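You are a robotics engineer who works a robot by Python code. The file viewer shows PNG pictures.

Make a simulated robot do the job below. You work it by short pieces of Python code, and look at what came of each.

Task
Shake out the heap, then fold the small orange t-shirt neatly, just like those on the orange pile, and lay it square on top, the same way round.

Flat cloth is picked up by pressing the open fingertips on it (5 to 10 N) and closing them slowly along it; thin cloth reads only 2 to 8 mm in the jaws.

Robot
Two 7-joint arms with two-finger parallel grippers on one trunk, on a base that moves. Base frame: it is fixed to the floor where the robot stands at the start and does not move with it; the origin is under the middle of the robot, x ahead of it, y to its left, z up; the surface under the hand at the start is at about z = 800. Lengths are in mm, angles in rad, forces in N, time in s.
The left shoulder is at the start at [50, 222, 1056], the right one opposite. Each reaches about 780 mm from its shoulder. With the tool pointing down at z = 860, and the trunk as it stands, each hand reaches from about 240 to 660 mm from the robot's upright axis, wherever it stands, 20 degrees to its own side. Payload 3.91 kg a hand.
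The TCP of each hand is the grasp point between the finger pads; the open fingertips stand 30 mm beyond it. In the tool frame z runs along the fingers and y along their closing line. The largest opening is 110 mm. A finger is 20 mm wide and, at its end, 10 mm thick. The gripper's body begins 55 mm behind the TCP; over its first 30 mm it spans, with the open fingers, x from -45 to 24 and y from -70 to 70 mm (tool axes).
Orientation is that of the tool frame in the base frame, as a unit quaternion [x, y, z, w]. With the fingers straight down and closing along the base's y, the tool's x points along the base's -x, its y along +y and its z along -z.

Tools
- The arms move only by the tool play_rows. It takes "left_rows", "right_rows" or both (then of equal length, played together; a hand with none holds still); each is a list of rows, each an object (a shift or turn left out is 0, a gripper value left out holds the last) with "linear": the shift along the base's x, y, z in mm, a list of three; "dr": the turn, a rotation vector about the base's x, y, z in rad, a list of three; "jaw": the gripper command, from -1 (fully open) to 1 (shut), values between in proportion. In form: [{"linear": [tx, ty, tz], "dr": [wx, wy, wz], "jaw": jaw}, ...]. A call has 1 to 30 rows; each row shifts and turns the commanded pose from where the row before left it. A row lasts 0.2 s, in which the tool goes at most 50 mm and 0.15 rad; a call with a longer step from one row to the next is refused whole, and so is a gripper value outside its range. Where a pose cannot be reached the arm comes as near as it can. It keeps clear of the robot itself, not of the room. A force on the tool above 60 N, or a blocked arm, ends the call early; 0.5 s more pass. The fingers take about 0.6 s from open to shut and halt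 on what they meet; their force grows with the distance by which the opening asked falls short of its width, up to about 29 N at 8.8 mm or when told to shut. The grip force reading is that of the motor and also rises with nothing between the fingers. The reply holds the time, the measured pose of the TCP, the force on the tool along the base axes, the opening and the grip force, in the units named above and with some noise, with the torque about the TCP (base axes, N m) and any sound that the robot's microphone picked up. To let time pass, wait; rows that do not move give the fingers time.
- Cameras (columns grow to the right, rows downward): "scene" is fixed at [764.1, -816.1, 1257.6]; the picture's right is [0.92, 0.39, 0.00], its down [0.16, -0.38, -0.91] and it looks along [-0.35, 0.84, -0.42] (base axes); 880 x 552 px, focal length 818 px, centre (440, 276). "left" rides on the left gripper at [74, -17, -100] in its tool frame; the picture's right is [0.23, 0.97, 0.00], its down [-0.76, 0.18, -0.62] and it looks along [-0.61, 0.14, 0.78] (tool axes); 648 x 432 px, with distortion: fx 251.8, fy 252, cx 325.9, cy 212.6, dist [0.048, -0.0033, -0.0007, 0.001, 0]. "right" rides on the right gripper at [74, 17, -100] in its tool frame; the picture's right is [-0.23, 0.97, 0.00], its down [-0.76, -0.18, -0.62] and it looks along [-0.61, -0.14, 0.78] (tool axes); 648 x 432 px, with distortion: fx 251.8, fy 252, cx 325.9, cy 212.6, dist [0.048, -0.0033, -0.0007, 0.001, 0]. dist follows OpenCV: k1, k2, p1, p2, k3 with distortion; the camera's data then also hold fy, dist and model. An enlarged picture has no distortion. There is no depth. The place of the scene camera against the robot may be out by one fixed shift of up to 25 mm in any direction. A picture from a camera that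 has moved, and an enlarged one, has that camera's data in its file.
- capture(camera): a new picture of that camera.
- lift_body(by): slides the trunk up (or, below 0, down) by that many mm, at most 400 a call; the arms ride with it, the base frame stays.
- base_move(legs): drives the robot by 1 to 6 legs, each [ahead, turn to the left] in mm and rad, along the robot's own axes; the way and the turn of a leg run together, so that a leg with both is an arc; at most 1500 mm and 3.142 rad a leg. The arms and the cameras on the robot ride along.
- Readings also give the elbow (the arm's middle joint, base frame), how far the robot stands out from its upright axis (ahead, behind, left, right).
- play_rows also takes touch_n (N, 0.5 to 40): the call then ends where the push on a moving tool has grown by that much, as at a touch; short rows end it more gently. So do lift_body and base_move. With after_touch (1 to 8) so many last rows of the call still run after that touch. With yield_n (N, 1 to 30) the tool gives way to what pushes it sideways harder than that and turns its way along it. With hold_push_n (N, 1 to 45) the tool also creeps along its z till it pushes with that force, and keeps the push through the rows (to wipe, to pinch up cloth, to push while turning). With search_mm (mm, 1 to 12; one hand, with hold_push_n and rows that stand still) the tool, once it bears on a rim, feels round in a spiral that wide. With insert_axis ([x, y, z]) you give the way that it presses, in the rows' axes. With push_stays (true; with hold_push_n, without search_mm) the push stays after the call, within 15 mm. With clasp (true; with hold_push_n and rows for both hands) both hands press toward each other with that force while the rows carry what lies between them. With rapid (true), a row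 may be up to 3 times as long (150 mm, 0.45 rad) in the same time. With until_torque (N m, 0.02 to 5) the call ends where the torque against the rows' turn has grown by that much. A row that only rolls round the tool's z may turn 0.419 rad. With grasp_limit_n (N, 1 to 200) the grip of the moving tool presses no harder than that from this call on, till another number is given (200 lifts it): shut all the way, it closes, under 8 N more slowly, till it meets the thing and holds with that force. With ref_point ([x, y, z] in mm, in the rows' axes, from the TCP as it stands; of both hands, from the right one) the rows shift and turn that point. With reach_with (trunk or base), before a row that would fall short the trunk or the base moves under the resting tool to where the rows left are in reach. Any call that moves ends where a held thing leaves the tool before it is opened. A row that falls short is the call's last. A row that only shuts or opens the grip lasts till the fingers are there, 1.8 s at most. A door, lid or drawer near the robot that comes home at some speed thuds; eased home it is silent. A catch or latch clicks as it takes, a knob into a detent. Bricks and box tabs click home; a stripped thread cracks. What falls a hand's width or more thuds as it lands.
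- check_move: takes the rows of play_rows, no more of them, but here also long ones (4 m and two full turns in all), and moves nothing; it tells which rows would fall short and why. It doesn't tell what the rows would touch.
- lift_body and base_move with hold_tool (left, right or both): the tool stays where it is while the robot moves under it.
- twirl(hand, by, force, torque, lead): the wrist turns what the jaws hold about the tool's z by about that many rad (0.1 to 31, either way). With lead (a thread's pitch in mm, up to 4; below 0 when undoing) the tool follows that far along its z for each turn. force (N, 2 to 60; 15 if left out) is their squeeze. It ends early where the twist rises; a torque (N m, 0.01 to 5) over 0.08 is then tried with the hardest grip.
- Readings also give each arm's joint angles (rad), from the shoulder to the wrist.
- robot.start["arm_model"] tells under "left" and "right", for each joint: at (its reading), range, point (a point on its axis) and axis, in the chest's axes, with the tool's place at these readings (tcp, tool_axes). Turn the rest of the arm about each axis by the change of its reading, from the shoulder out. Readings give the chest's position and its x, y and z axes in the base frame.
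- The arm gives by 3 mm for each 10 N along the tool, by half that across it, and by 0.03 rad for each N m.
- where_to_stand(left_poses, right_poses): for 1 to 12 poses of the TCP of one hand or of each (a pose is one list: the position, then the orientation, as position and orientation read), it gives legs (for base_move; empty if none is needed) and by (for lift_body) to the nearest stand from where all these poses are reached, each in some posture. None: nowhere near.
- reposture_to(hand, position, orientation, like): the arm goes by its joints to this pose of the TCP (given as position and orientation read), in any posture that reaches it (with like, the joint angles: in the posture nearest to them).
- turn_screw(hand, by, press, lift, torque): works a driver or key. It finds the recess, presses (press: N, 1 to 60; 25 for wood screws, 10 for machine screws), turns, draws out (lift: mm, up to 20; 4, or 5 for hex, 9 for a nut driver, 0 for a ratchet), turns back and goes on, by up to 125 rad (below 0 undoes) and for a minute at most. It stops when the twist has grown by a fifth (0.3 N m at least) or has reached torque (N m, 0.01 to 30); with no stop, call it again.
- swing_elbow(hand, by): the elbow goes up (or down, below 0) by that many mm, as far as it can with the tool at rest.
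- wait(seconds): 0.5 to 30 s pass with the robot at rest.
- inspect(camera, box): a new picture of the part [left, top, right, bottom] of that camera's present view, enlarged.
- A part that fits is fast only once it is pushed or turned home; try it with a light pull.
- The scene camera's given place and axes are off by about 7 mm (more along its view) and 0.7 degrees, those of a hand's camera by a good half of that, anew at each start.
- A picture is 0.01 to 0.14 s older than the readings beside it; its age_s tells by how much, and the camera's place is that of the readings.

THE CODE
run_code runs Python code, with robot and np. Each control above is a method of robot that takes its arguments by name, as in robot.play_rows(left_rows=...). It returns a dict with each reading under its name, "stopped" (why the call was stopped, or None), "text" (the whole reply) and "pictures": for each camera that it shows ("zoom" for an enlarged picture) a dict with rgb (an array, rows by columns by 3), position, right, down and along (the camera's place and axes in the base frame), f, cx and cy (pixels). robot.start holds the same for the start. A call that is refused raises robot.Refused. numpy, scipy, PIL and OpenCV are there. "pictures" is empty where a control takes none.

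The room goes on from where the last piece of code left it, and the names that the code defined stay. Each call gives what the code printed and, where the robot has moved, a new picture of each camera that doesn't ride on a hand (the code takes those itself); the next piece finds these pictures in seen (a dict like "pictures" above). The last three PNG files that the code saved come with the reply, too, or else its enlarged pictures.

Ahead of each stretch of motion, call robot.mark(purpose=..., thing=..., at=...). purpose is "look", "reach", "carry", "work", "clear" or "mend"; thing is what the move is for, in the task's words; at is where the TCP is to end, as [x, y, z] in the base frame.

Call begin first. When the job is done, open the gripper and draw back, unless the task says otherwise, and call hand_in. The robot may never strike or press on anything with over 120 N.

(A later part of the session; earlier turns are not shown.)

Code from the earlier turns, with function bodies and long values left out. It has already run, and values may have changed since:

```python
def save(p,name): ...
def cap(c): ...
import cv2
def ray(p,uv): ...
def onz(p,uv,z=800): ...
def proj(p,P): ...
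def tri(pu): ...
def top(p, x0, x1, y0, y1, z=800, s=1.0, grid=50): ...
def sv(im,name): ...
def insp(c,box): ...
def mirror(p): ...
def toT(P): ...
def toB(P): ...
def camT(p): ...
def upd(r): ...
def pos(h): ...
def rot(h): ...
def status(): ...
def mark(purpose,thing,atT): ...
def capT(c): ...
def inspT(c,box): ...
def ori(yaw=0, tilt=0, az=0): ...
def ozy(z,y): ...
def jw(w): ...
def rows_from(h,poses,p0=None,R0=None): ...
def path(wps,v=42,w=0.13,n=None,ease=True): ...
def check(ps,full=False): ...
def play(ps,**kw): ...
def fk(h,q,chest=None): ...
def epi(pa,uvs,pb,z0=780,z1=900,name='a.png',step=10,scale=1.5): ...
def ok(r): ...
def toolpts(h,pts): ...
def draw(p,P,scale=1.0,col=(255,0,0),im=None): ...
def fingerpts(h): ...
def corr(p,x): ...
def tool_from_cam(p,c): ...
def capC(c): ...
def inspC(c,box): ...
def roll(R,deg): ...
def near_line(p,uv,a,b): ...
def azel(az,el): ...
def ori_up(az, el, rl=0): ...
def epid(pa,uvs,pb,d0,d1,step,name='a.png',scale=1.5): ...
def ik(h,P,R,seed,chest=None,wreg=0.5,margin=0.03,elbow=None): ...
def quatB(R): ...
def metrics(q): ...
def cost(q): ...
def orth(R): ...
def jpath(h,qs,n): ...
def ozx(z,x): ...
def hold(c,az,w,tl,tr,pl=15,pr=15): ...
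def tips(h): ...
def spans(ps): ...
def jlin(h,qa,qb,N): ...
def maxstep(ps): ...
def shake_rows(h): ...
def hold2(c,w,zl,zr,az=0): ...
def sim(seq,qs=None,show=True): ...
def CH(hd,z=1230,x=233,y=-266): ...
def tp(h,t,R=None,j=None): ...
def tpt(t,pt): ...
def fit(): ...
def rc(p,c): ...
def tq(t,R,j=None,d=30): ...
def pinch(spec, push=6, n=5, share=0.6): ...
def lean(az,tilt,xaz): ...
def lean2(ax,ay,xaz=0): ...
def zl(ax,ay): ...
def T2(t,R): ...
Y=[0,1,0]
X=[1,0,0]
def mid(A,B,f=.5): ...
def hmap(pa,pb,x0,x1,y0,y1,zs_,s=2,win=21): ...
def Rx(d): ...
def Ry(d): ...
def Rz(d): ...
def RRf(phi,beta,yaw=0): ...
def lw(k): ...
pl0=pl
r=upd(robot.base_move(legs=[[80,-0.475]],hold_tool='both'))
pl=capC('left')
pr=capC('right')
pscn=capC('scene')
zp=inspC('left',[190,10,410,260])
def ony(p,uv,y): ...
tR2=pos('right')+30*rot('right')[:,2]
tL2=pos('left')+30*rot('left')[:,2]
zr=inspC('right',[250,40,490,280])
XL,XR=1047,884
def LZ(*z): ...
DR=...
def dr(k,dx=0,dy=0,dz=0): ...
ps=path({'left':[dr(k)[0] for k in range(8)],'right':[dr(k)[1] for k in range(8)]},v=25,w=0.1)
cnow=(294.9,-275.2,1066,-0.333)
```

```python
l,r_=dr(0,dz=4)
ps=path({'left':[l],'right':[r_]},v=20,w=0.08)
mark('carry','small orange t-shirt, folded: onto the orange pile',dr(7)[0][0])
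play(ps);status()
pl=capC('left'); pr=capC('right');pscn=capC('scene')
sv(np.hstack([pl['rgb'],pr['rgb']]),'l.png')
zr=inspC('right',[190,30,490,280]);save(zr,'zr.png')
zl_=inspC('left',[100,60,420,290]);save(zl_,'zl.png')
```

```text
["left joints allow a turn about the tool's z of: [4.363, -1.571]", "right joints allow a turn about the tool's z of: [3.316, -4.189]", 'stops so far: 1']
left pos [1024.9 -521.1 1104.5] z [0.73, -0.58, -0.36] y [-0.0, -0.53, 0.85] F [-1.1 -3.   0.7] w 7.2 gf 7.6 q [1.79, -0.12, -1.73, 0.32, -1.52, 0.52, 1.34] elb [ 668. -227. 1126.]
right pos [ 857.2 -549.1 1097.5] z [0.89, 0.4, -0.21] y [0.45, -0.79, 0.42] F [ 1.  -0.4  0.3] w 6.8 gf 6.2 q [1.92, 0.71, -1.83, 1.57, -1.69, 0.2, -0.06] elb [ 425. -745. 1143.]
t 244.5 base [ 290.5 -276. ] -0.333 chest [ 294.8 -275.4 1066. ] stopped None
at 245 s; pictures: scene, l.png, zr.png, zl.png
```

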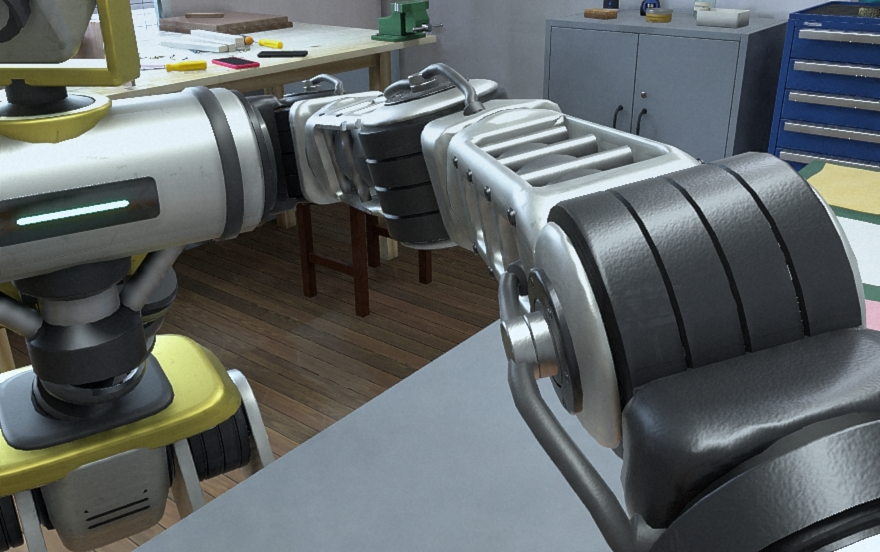

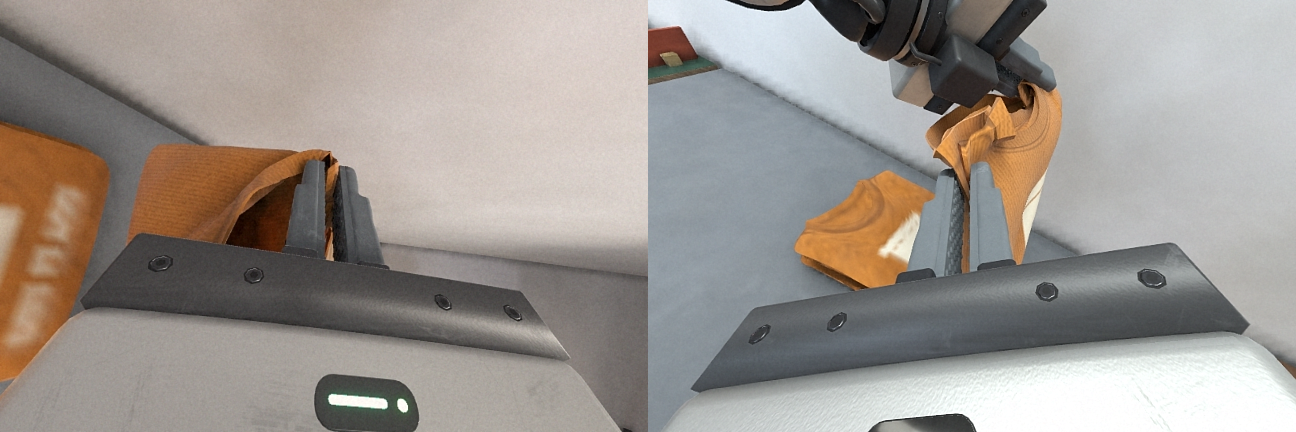

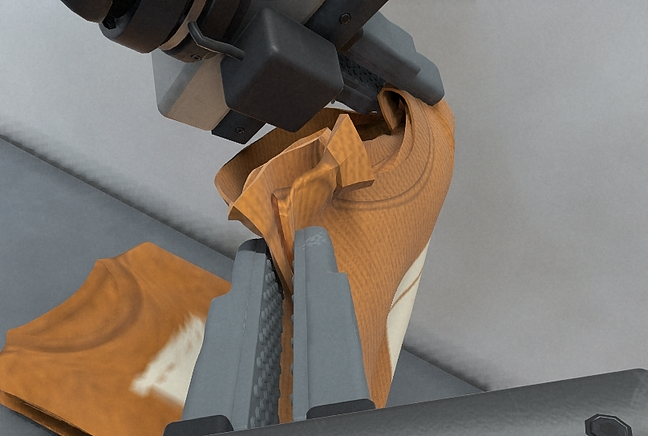

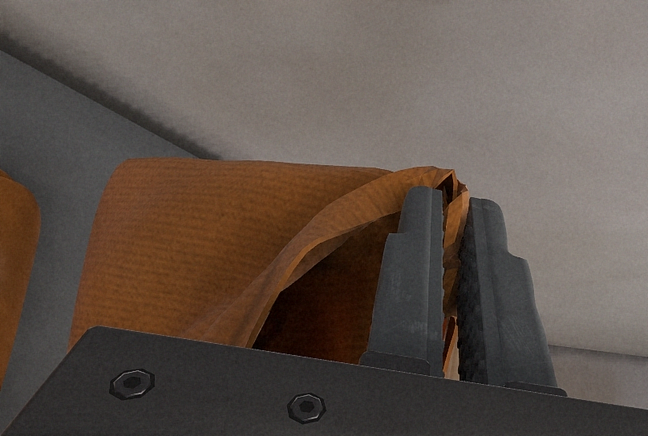

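```python
z2=inspC('left',[40,110,260,260]);save(z2,'z2.png')
for z in(880,890,900,910):
    print(z,'fold far',onz(pl,(156,147),z)[0].round(),'fold edge',onz(pl,(146,165),z)[0].round(),onz(pl,(137,200),z)[0].round(),onz(pl,(128,238),z)[0].round())
for y in(-545,-555,-565):
    print(y,'far edge',ony(pl,(200,146),y).round(),ony(pl,(250,148),y).round(),ony(pl,(290,151),y).round())
sv(np.hstack([top(pl,850,1130,-650,-420,z=850,s=2.5,grid=50),top(pl,850,1130,-650,-420,z=892,s=2.5,grid=50)]),'t.png')
```

```text
880 fold far [1085. -568.  880.] fold edge [1063. -563.  880.] [1027. -564.  880.] [ 989. -566.  880.]
890 fold far [1082. -562.  890.] fold edge [1061. -558.  890.] [1026. -558.  890.] [ 990. -560.  890.]
900 fold far [1079. -556.  900.] fold edge [1059. -552.  900.] [1025. -552.  900.] [ 990. -554.  900.]
910 fold far [1076. -550.  910.] fold edge [1056. -546.  910.] [1024. -546.  910.] [ 991. -548.  910.]
-545 far edge [1073. -545.  971.] [1071. -545. 1023.] [1068. -545. 1058.]
-555 far edge [1078. -555.  959.] [1075. -555. 1014.] [1072. -555. 1051.]
-565 far edge [1083. -565.  946.] [1080. -565. 1004.] [1077. -565. 1044.]
at 245 s; pictures: z2.png, t.png
```

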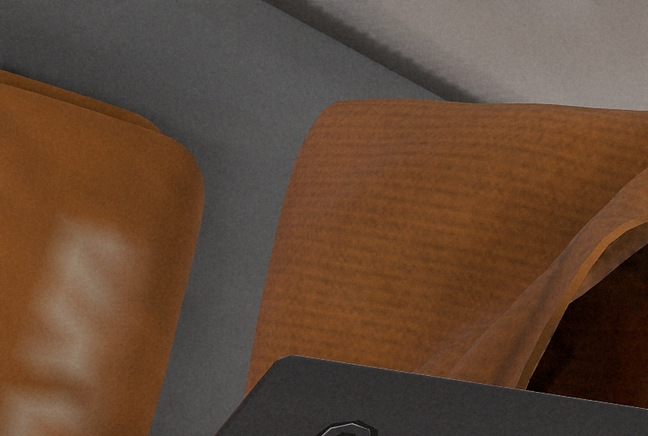

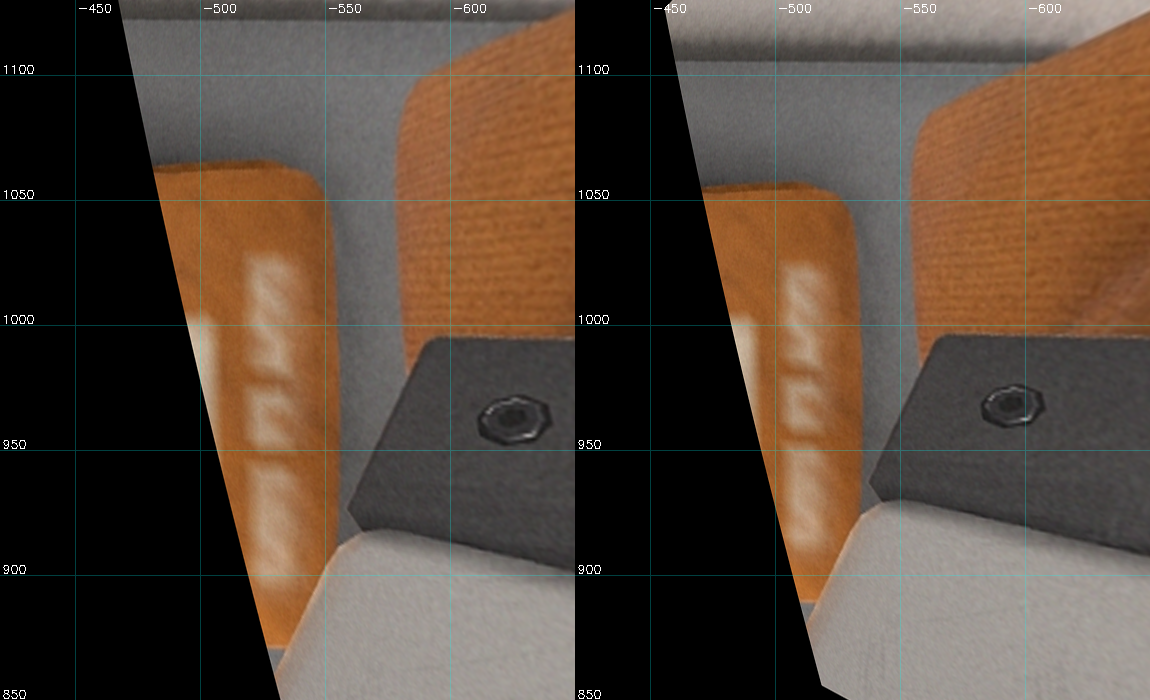

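```python
DR=[(-8,-528,1064,LZ(0.72,-0.58,-0.38),RRf(62,50)),
    (-7,-510,1040,LZ(0.69,-0.58,-0.43),RRf(60,50)),
    (-5,-480,1010,LZ(0.63,-0.59,-0.50),RRf(56,49)),
    (-3,-436,965,LZ(0.56,-0.60,-0.57),RRf(46,48,3)),
    (-1,-391,914,LZ(0.49,-0.64,-0.59),RRf(28,46,6)),
    (-1,-364,884,LZ(0.45,-0.67,-0.59),RRf(12,45,8)),
    (-1,-353,870,LZ(0.44,-0.68,-0.59),RRf(5,45,8))]
def dr(k,dx=0,dy=0,dz=0):
    x,y,z,A,B=DR[k];return tq((XL+x+dx,y+dy,z+dz),A),tq((XR+x+dx,y+dy,z+dz),B)
ps=path({'left':[dr(k)[0] for k in range(3)],'right':[dr(k)[1] for k in range(3)]},v=14,w=0.08)
play(ps);status()
pl=capC('left'); pr=capC('right')
sv(np.hstack([pl['rgb'],pr['rgb']]),'l.png')
zl_=inspC('left',[60,60,400,300]);save(zl_,'zl.png')
sv(np.hstack([top(pl,850,1130,-620,-400,z=855,s=2.5,grid=50),top(pr,850,1130,-620,-400,z=855,s=2.5,grid=50)]),'t.png')
```

```text
["left joints allow a turn about the tool's z of: [4.189, -1.745]", "right joints allow a turn about the tool's z of: [4.014, -4.014]", 'stops so far: 1']
left pos [1022.8 -462.  1024.4] z [0.63, -0.59, -0.51] y [0.01, -0.65, 0.76] F [-0.9 -2.3  2.5] w 7.2 gf 7.7 q [1.76, 0.18, -1.81, 0.74, -1.5, 0.54, 1.31] elb [ 703. -143. 1116.]
right pos [ 853.4 -492.1 1018.3] z [0.88, 0.4, -0.26] y [0.48, -0.73, 0.49] F [ 0.7 -1.   0.2] w 6.8 gf 6.2 q [1.6, 0.64, -1.6, 1.67, -2.36, 0.37, 0.31] elb [ 453. -737. 1072.]
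t 247.6 base [ 290.5 -276. ] -0.333 chest [ 294.8 -275.2 1065.7] stopped None
at 248 s; pictures: scene, l.png, zl.png, t.png
```

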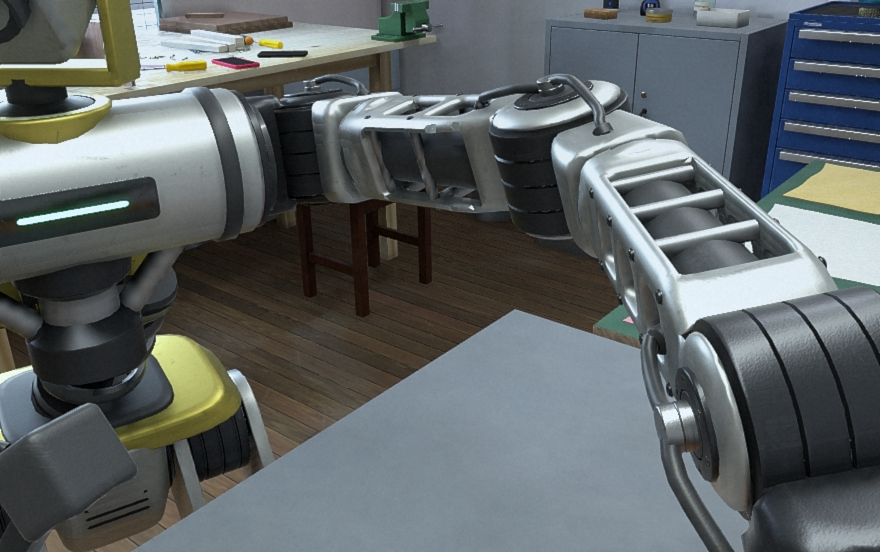

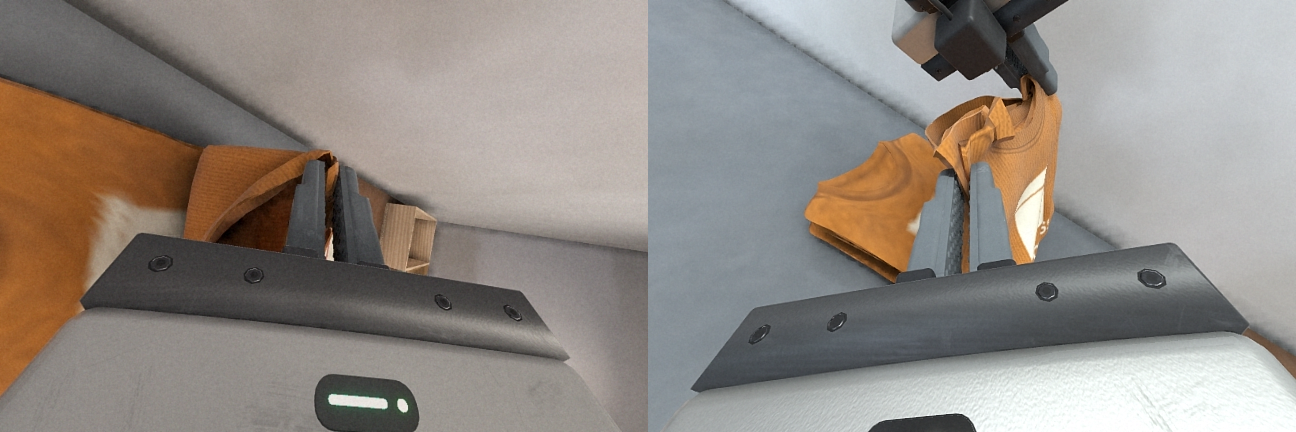

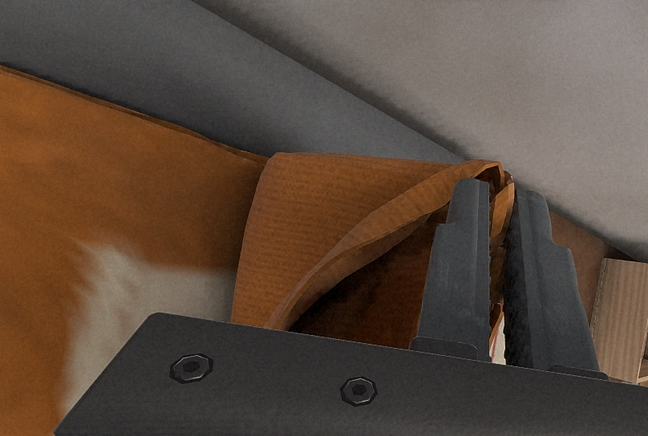

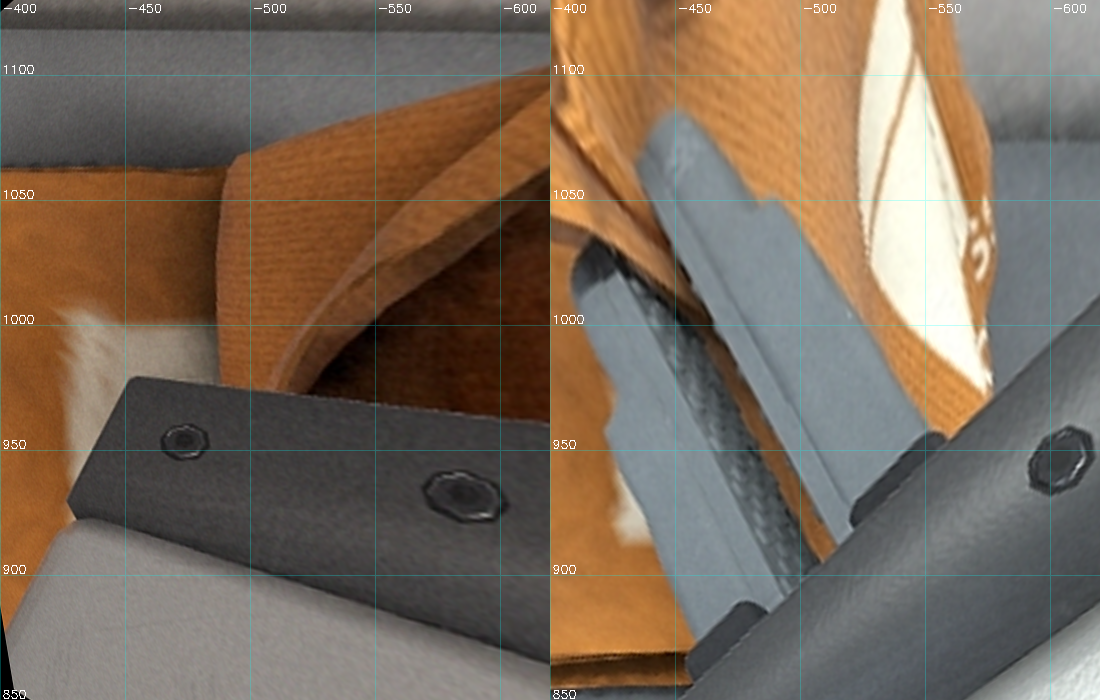

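```python
ps=path({'left':[dr(k)[0] for k in range(3,7)],'right':[dr(k)[1] for k in range(3,7)]},v=15,w=0.09)
play(ps);status()
pl=capC('left'); pr=capC('right')
sv(np.hstack([pl['rgb'],pr['rgb']]),'l.png')
zr=inspC('right',[230,40,600,280]);zl_=inspC('left',[200,100,520,300])
sv(np.hstack([zl_['rgb'],zr['rgb']]),'zl.png')
sv(np.hstack([top(pl,830,1110,-600,-280,z=870,s=2.2,grid=50),top(pr,830,1110,-600,-280,z=870,s=2.2,grid=50)]),'t.png')
```

```text
["left joints allow a turn about the tool's z of: [3.491, -3.142]", "right joints allow a turn about the tool's z of: [3.665, -4.014]", 'stops so far: 1']
left pos [1032.9 -334.4  891.2] z [0.45, -0.68, -0.58] y [-0.0, -0.65, 0.76] F [ 0.4 -5.8  5.9] w 7.2 gf 7.7 q [1.43, 0.52, -1.52, 0.83, -1.16, 0.61, 0.59] elb [ 709.  -47. 1030.]
right pos [ 857.6 -359.4  888.1] z [0.85, 0.16, -0.51] y [0.52, 0.0, 0.86] F [-0.5 -2.8  3.9] w 6.8 gf 6.1 q [1.6, 0.13, -1.88, 1.53, -2.64, 0.82, 0.02] elb [ 545. -618. 1071.]
t 251.7 base [ 290.5 -276.1] -0.333 chest [ 294.3 -275.6 1066.8] stopped None
at 252 s; pictures: scene, l.png, zl.png, t.png
```

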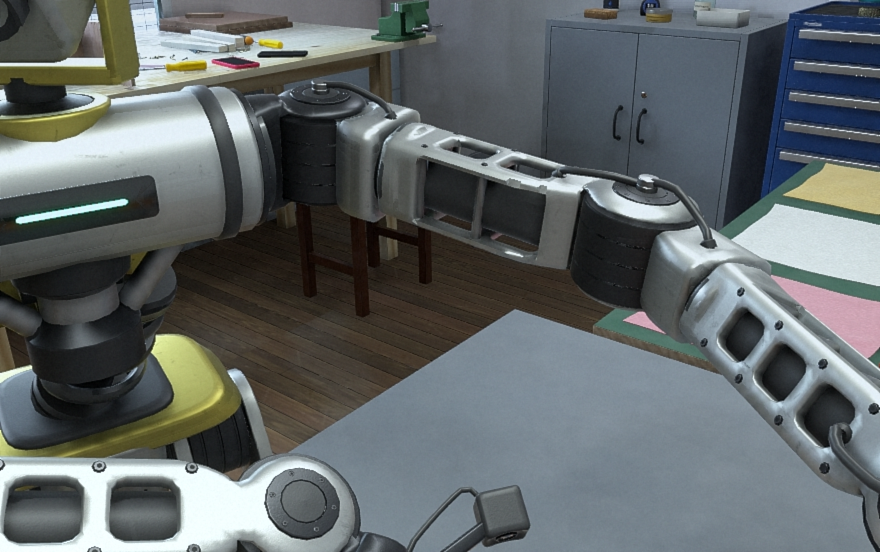

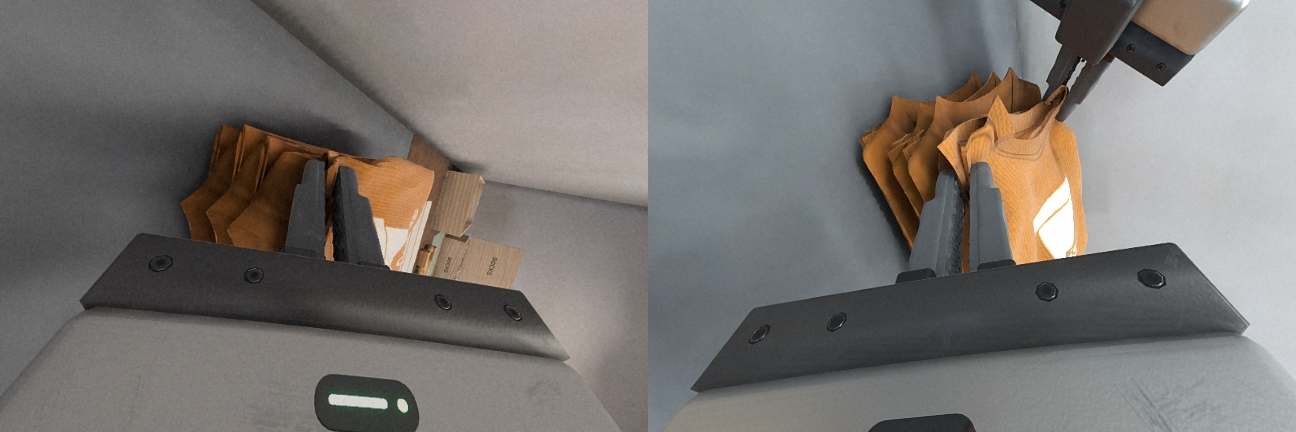

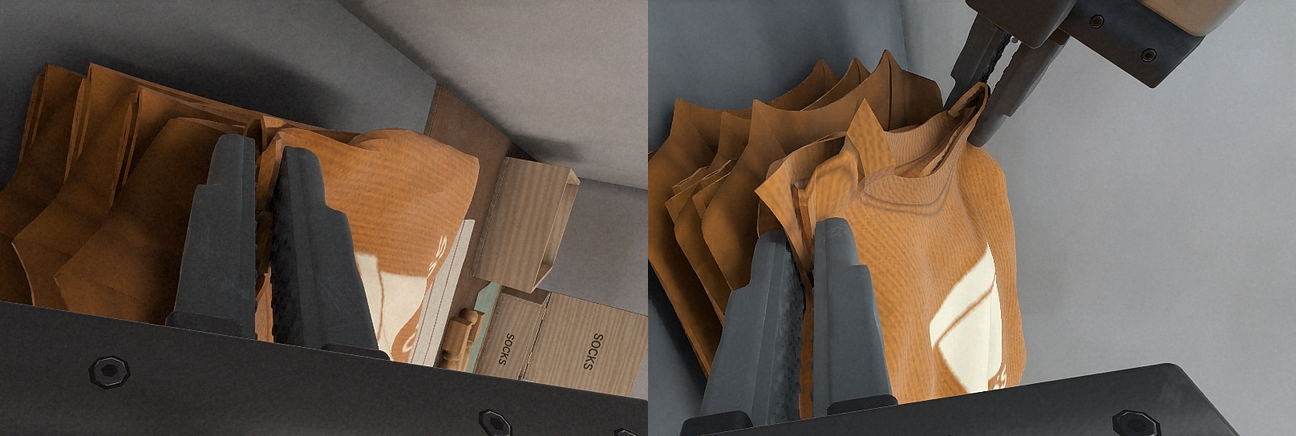

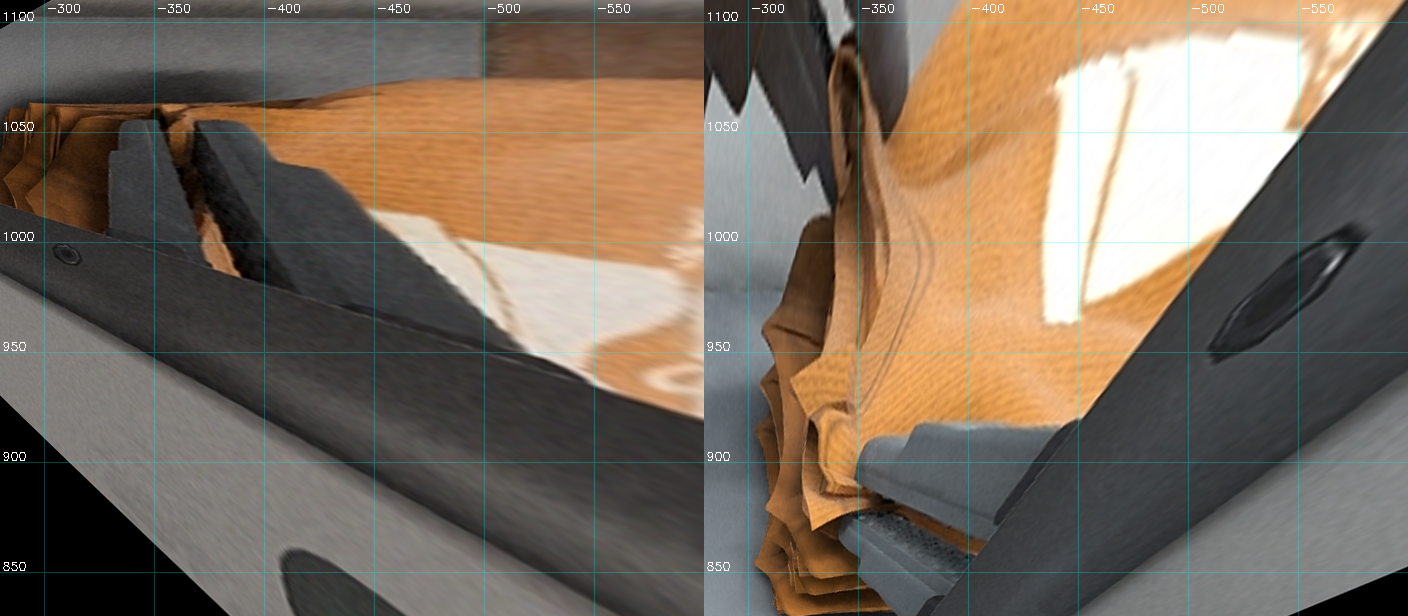

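```python
za=inspC('left',[340,140,460,270]);zb=inspC('right',[360,110,470,270])
sv(np.hstack([za['rgb'],zb['rgb']]),'a.png')
zc=inspC('right',[200,50,420,240]);zd=inspC('left',[170,110,370,260])
sv(np.hstack([zd['rgb'],zc['rgb']]),'b.png')
print('print far top',tri([(zl_,(356,253)),(zr,(340,243))]))
print('pile neck far',tri([(zl_,(54,275)),(zr,(237,50))]))
print('pile neck near',onz(zr,(107,99),855))
print('my collar near tip',onz(zr,(216,98),890))
```

```text
print far top (array([1020.9, -414.3,  884.8]), [1.1, 1.1])
pile neck far (array([1011.1, -308.7,  845.5]), [0.9, 0.9])
pile neck near [[ 896.5 -309.2  855. ]]
my collar near tip [[ 901.5 -315.2  890. ]]
at 252 s; pictures: a.png, b.png
```

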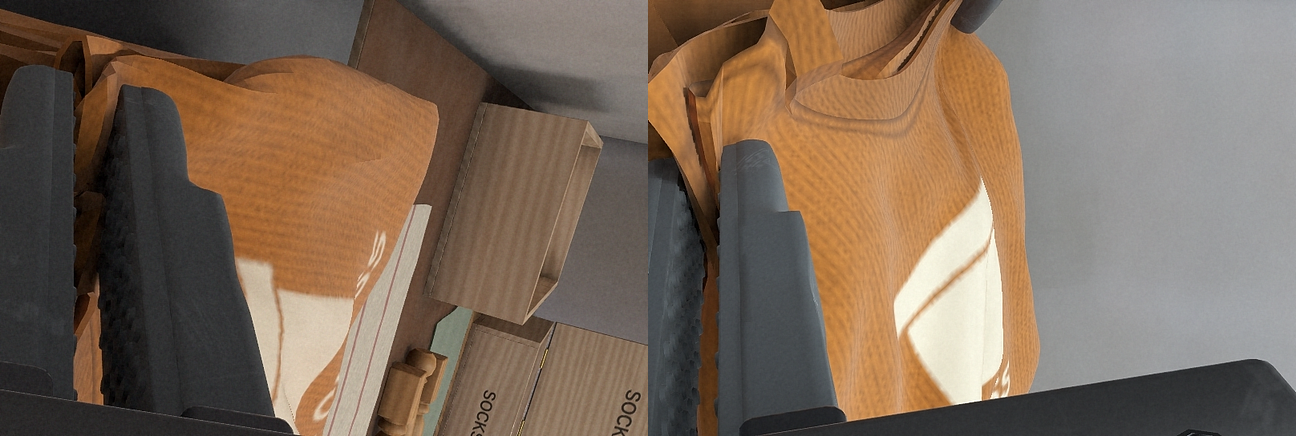

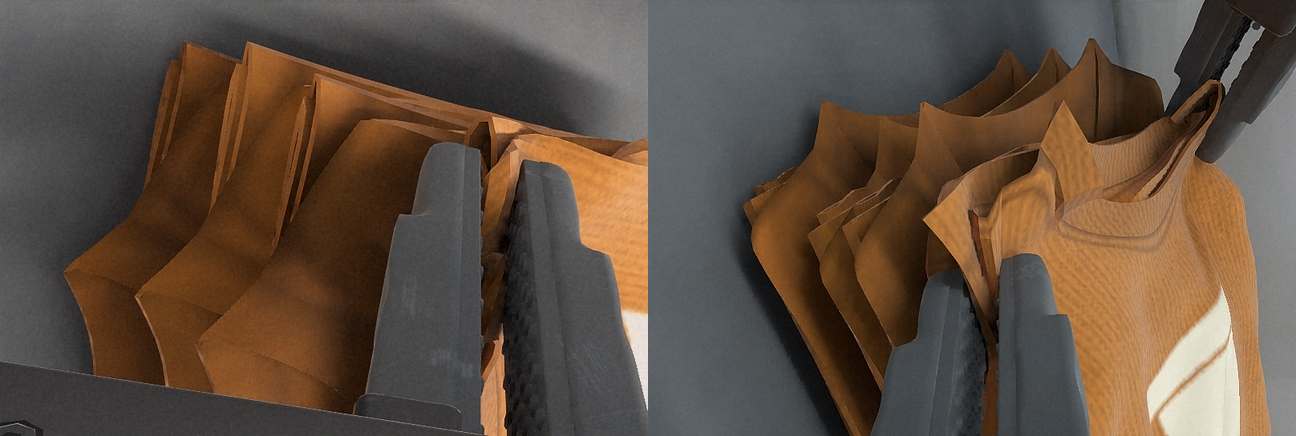

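```python
def drawpts(p,pts,col=(0,255,0)):
    im=np.asarray(p['rgb']).astype(np.uint8).copy()
    for P in pts:
        for u,v in proj(p,np.array(P,float)):
            cv2.circle(im,(int(u),int(v)),2,col,-1)
        col=col[1:]+col[:1]
    return im
h1=[(x,-329,856) for x in range(880,1061,10)];h2=[(x,-345,858) for x in range(880,1061,10)];f1=[(x,-551,872) for x in range(860,1071,10)]
sv(np.hstack([drawpts(zd,[h1,h2]),drawpts(zc,[h1,h2])]),'b.png')
sv(np.hstack([drawpts(za,[f1]),drawpts(zb,[f1])]),'a.png')
print([onz(za,(437,105),z)[0].round() for z in(865,872,880)])
print('S end',tri([(za,(385,233)),(zb,(358,360))]))
print('bump',[onz(za,(310,57),z)[0].round() for z in(872,880,890)])
```

```text
[array([1074., -667.,  865.]), array([1073., -633.,  872.]), array([1071., -595.,  880.])]
S end (array([1025.7, -503.9,  892.1]), [2.1, 2.1])
bump [array([1072., -460.,  872.]), array([1071., -438.,  880.]), array([1069., -411.,  890.])]
at 252 s; pictures: b.png, a.png
```

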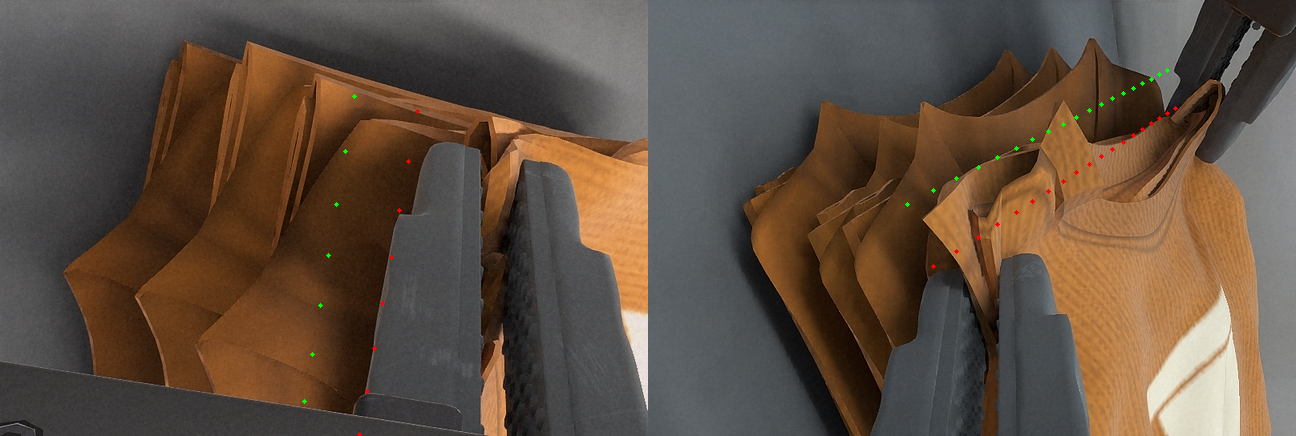

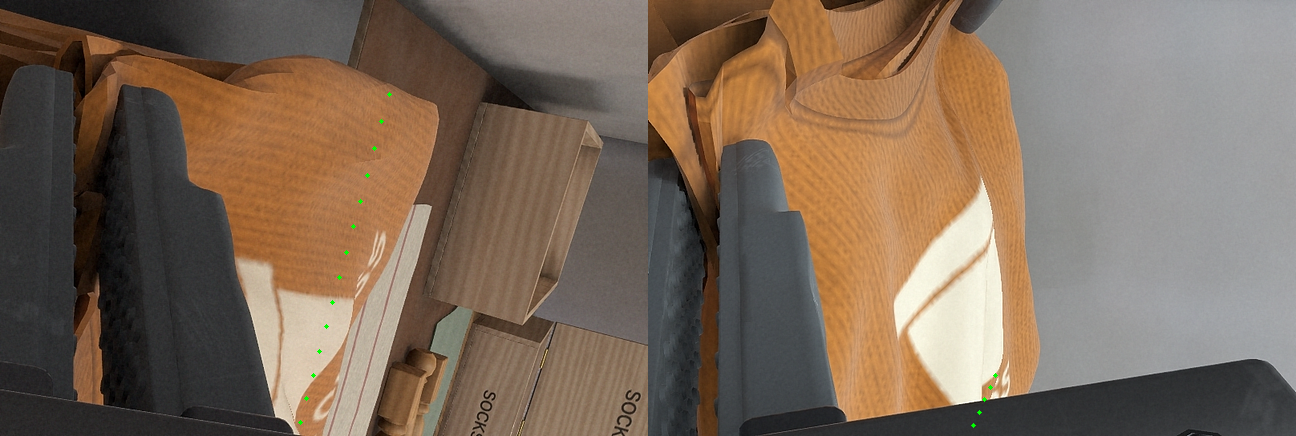

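```python
l,r_=dr(6,dy=-3,dz=48)
mark('mend','small orange t-shirt: free the hem under the collar end',l[0])
ps=path({'left':[l],'right':[r_]},v=14,w=0.09)
play(ps);status()
pl=capC('left'); pr=capC('right')
zc=inspC('right',[180,40,440,270]);zd=inspC('left',[150,110,400,280])
sv(np.hstack([zd['rgb'],zc['rgb']]),'b.png')
sv(np.hstack([pl['rgb'],pr['rgb']]),'l.png')
```

```text
["left joints allow a turn about the tool's z of: [3.665, -2.443]", "right joints allow a turn about the tool's z of: [3.84, -4.014]", 'stops so far: 1']
left off by 4.4 0.007
left pos [1033.  -333.7  931.7] z [0.44, -0.68, -0.59] y [0.0, -0.66, 0.75] F [-1.1 -1.6  1.1] w 7.2 gf 8.2 q [1.52, 0.52, -1.53, 0.85, -1.18, 0.69, 0.65] elb [ 710.  -44. 1053.]
right pos [ 858.  -360.   930.8] z [0.84, 0.17, -0.52] y [0.53, -0.0, 0.85] F [-0.5 -1.2  0.5] w 6.8 gf 5.7 q [1.69, 0.15, -1.84, 1.56, -2.5, 0.83, -0.06] elb [ 540. -623. 1098.]
t 253.6 base [ 290.5 -276. ] -0.333 chest [ 294.9 -275.2 1066.7] stopped None
at 254 s; pictures: scene, b.png, l.png
```

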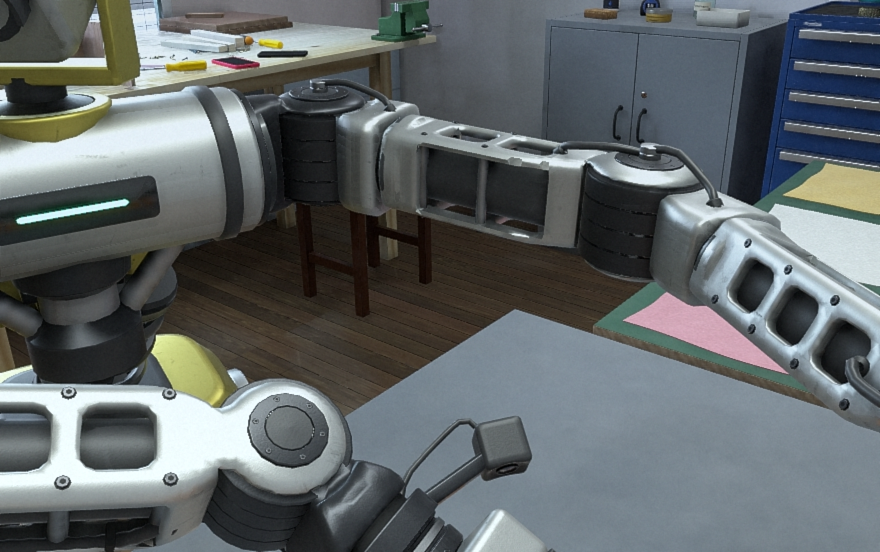

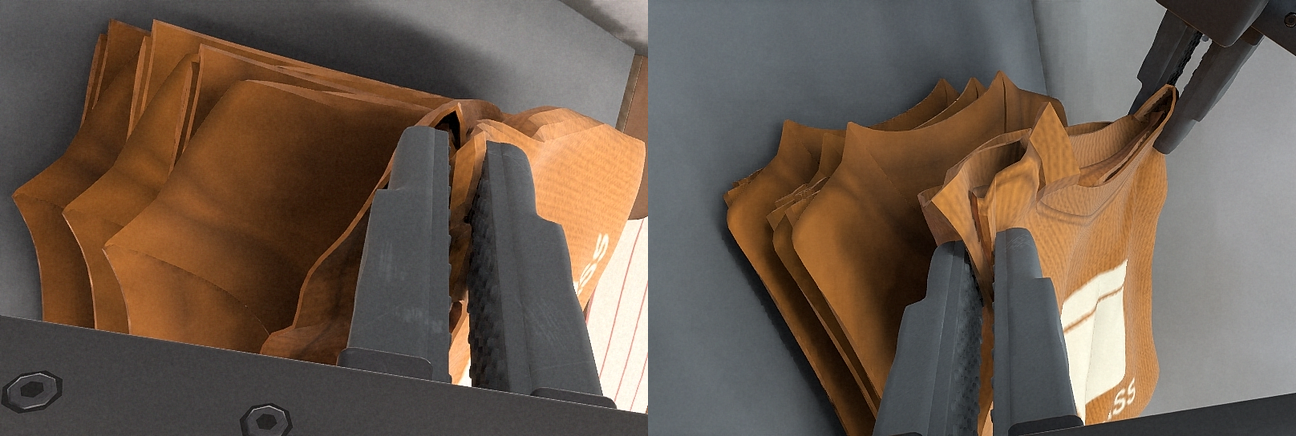

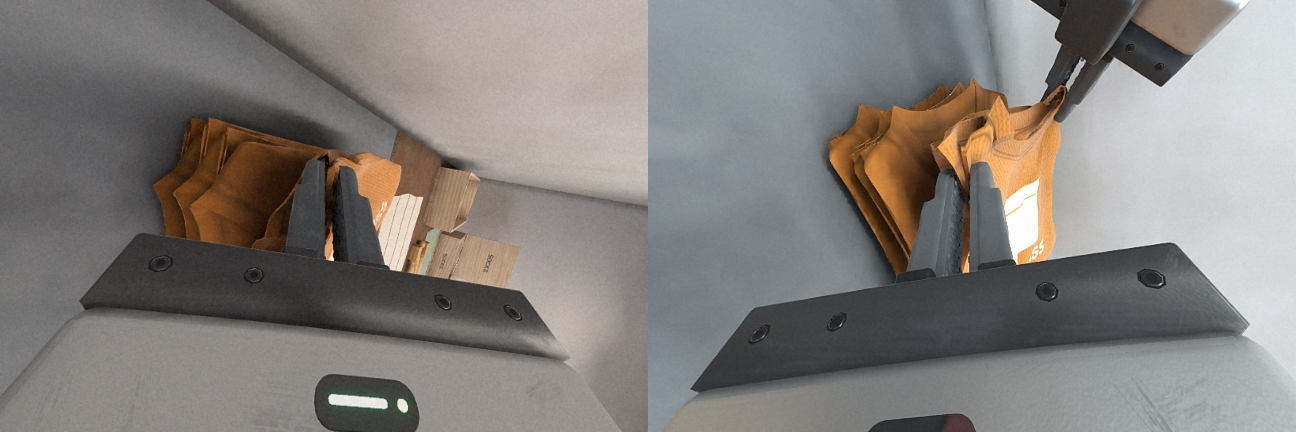

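```python
ze=inspC('left',[235,160,335,262]);zf=inspC('right',[250,110,350,200])
def bright(p,g=1.6): return np.clip(np.asarray(p['rgb']).astype(float)*g,0,255).astype(np.uint8)
sv(np.hstack([bright(ze),bright(zf,1.3)]),'b.png')
for uv in[(385,165),(345,235),(305,290),(295,325),(265,345)]:
    print(uv,[onz(zd,uv,z)[0].round() for z in(858,875,895)])
```

```text
(385, 165) [array([1039., -393.,  858.]), array([1041., -373.,  875.]), array([1044., -349.,  895.])]
(345, 235) [array([1016., -380.,  858.]), array([1021., -361.,  875.]), array([1027., -340.,  895.])]
(305, 290) [array([ 999., -367.,  858.]), array([1006., -350.,  875.]), array([1014., -330.,  895.])]
(295, 325) [array([ 987., -365.,  858.]), array([ 996., -348.,  875.]), array([1006., -329.,  895.])]
(265, 345) [array([ 983., -354.,  858.]), array([ 992., -339.,  875.]), array([1002., -321.,  895.])]
at 254 s; pictures: b.png
```

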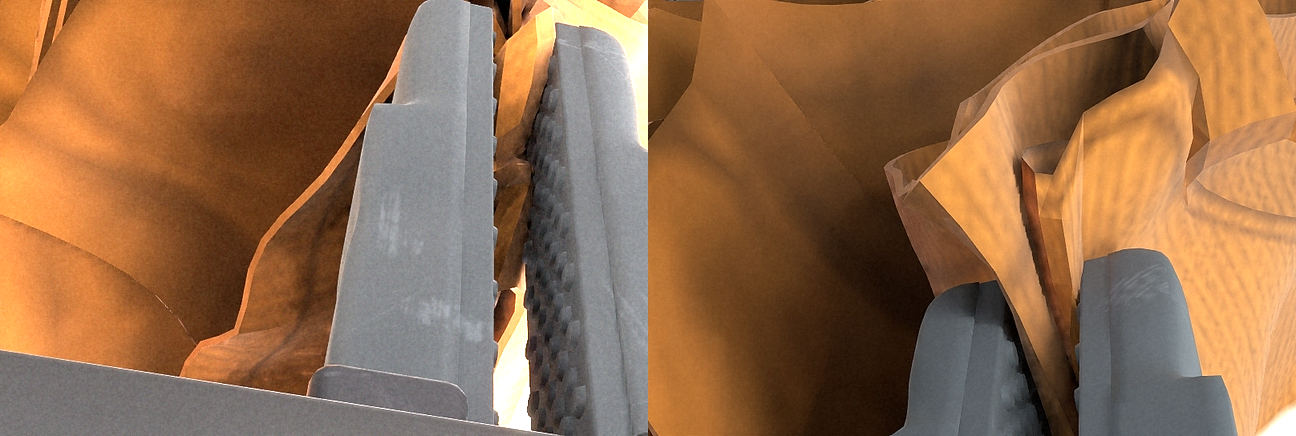

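```python
w=[dr(6,dy=-6,dz=26),dr(6,dy=-5,dz=10),dr(6,dy=2,dz=5)]
mark('carry','small orange t-shirt, folded: onto the orange pile',w[-1][0][0])
ps=path({'left':[a for a,b in w],'right':[b for a,b in w]},v=10,w=0.09)
play(ps);status()
pl=capC('left'); pr=capC('right')
zc=inspC('right',[180,40,440,270]);zd=inspC('left',[150,110,400,280])
sv(np.hstack([zd['rgb'],zc['rgb']]),'b.png')
print('print far top',[onz(zd,(0,0),885)])
```

```text
["left joints allow a turn about the tool's z of: [3.491, -2.967]", "right joints allow a turn about the tool's z of: [3.665, -4.014]", 'stops so far: 1']
left pos [1032.3 -331.6  893.5] z [0.44, -0.68, -0.59] y [0.0, -0.66, 0.75] F [-0.1 -2.3  2.8] w 7.2 gf 8.0 q [1.44, 0.52, -1.51, 0.83, -1.16, 0.64, 0.59] elb [ 709.  -46. 1032.]
right pos [ 856.9 -355.7  890.9] z [0.84, 0.17, -0.52] y [0.53, -0.0, 0.85] F [ 0.6 -2.1  1.3] w 6.8 gf 6.3 q [1.62, 0.13, -1.88, 1.53, -2.62, 0.81, 0.01] elb [ 545. -618. 1074.]
t 255.2 base [ 290.5 -276. ] -0.333 chest [ 294.7 -275.3 1066.2] stopped None
print far top [array([[1059. , -253.9,  885. ]])]
at 255 s; pictures: scene, b.png
```

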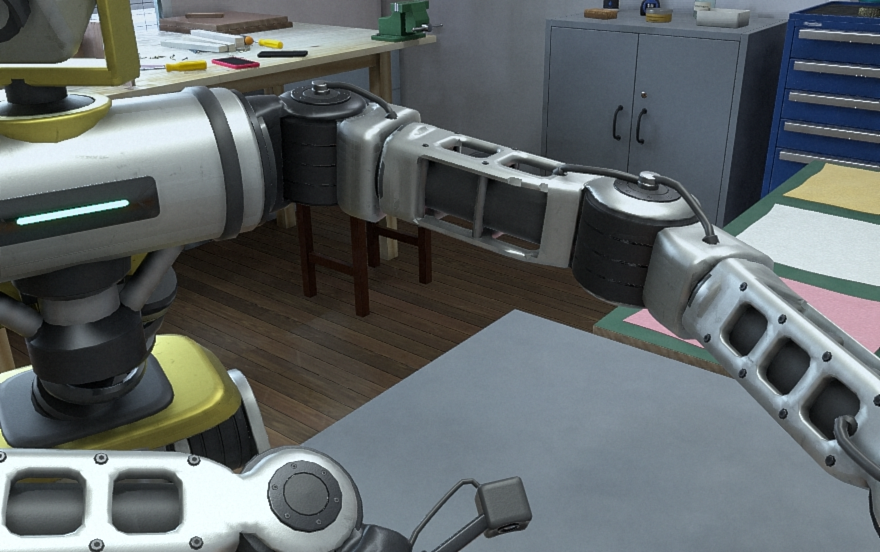

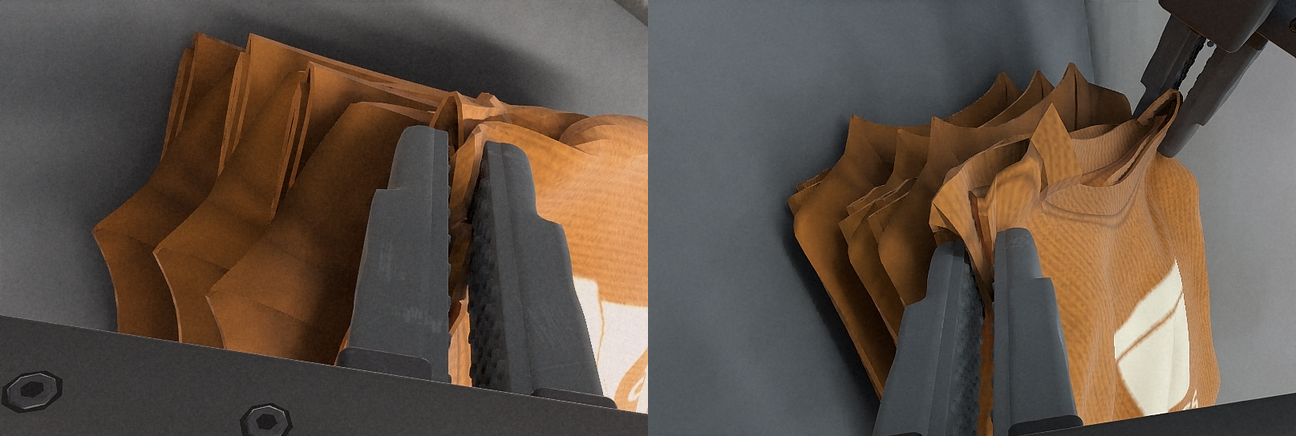

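```python
RL0,RR0=rot('left'),rot('right')
tl=pos('left')+30*RL0[:,2];tr=pos('right')+30*RR0[:,2];print(tl,tr)
RLv=lean2(36,-28);RRv2=ozx([0.6,0.08,-0.8],Y)
ps={'left':[tq(tl+[0,1,2],RL0,jw(18)),tq(tl+[0,2,3],RL0,jw(18)),tq(tl+[0,2,3],RL0,jw(18))],
    'right':[tq(tr+[0,0,2],RR0,jw(18)),tq(tr+[0,0,3],RR0,jw(18)),tq(tr+[0,0,3],RR0,jw(18))]}
wl=[tq(tl+[-6,20,12],RL0),tq(tl+[-15,44,32],RL0),tq((1015,-320,965),mid(RL0,RLv)),tq((1005,-375,1000),RLv)]
wr=[tq(tr+[-20,-1,7],RR0),tq(tr+[-46,-4,22],RR0),tq((835,-410,945),mid(RR0,RRv2)),tq((870,-490,985),RRv2)]
p2=path({'left':wl,'right':wr},v=20,w=0.1)
ps={h:ps[h]+p2[h] for h in ps}
if ok(check(ps)):
    mark('clear','small orange t-shirt',wl[-1][0])
    play(ps);status()
    pl=capC('left'); pr=capC('right')
    sv(np.hstack([pl['rgb'],pr['rgb']]),'l.png')
    sv(np.hstack([top(pl,830,1110,-600,-280,z=872,s=2.2,grid=50),top(pr,830,1110,-600,-280,z=872,s=2.2,grid=50)]),'t.png')
```

```text
[1045.4 -351.9  875.7] [ 882.1 -350.7  875.4]
check 16 rows: every row is in reach
["left joints allow a turn about the tool's z of: [4.014, -1.745]", "right joints allow a turn about the tool's z of: [3.84, -2.094]", 'stops so far: 1']
left pos [ 989.  -362.2 1022.6] z [0.54, -0.39, -0.75] y [0.0, -0.88, 0.47] F [-0.4 -0.9 -0.2] w 18.4 gf 0.0 q [1.86, 0.44, -1.77, 1.07, -1.57, 0.94, 1.17] elb [ 703.  -66. 1141.]
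right pos [ 852.  -492.2 1009. ] z [0.59, 0.08, -0.8] y [0.8, -0.01, 0.6] F [ 0.3 -0.1  0.1] w 18.0 gf 0.0 q [1.9, 0.35, -1.76, 1.37, -1.61, 1.02, -0.83] elb [ 499. -669. 1156.]
t 258.9 base [ 290.5 -276. ] -0.333 chest [ 294.8 -275.2 1066.3] stopped None
at 259 s; pictures: scene, l.png, t.png
```

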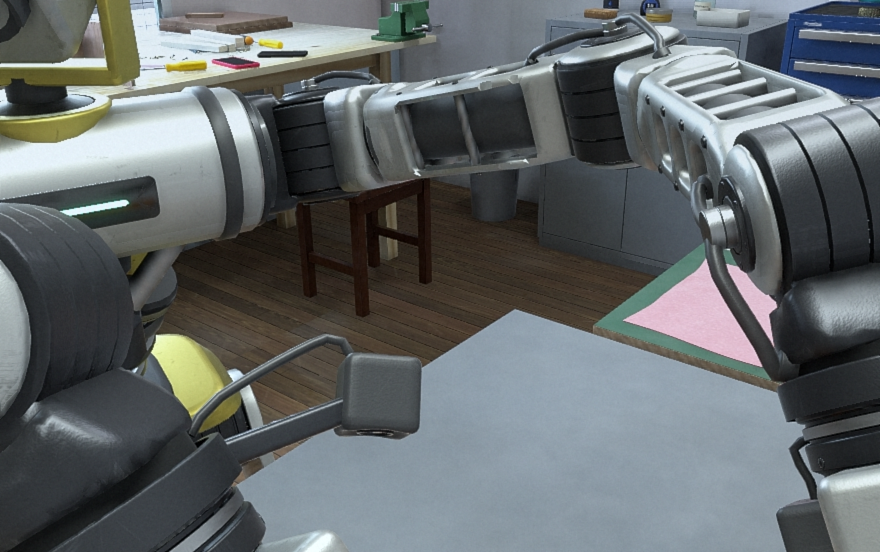

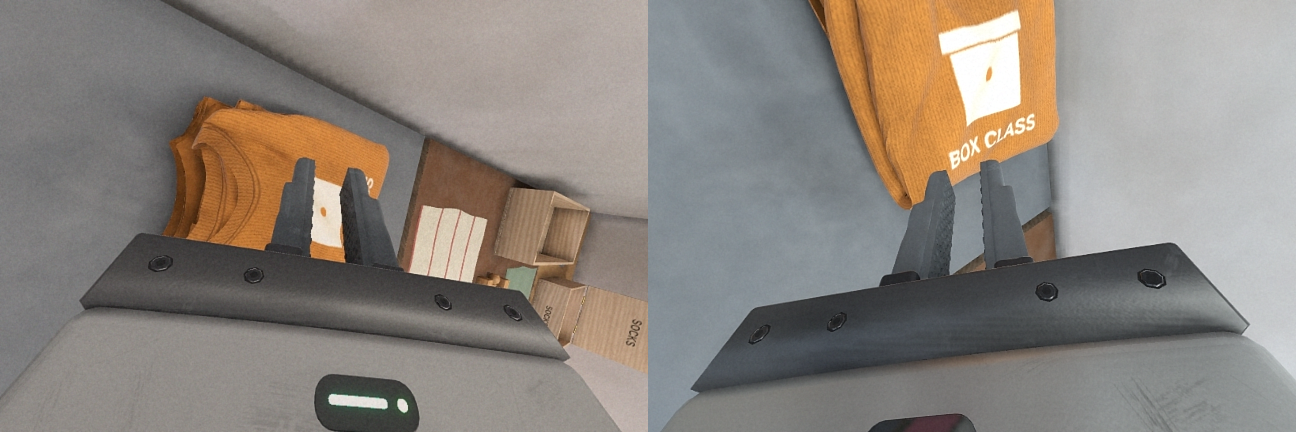

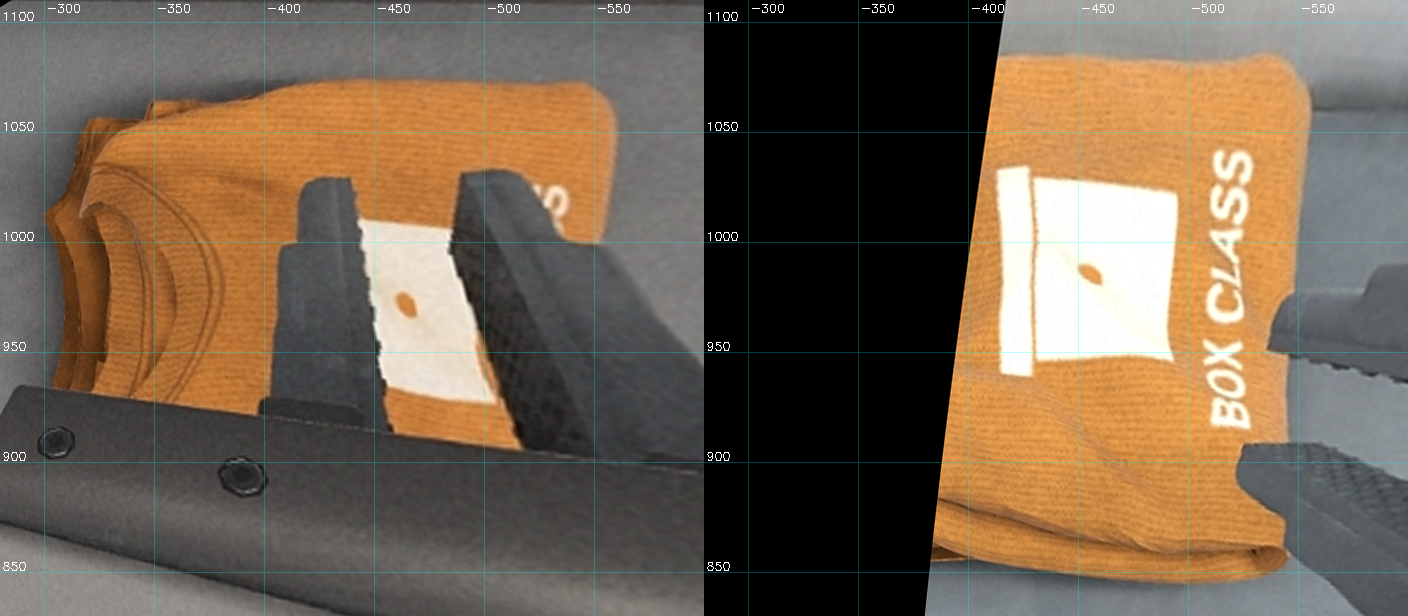

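```python
zl_=inspC('left',[150,80,410,270]);zr=inspC('right',[140,0,430,225])
save(zl_,'zl.png');save(zr,'zr.png')
zl2=inspC('left',[160,85,290,245]);save(zl2,'zl2.png')
```

```text
at 259 s; pictures: zl.png, zr.png, zl2.png
```

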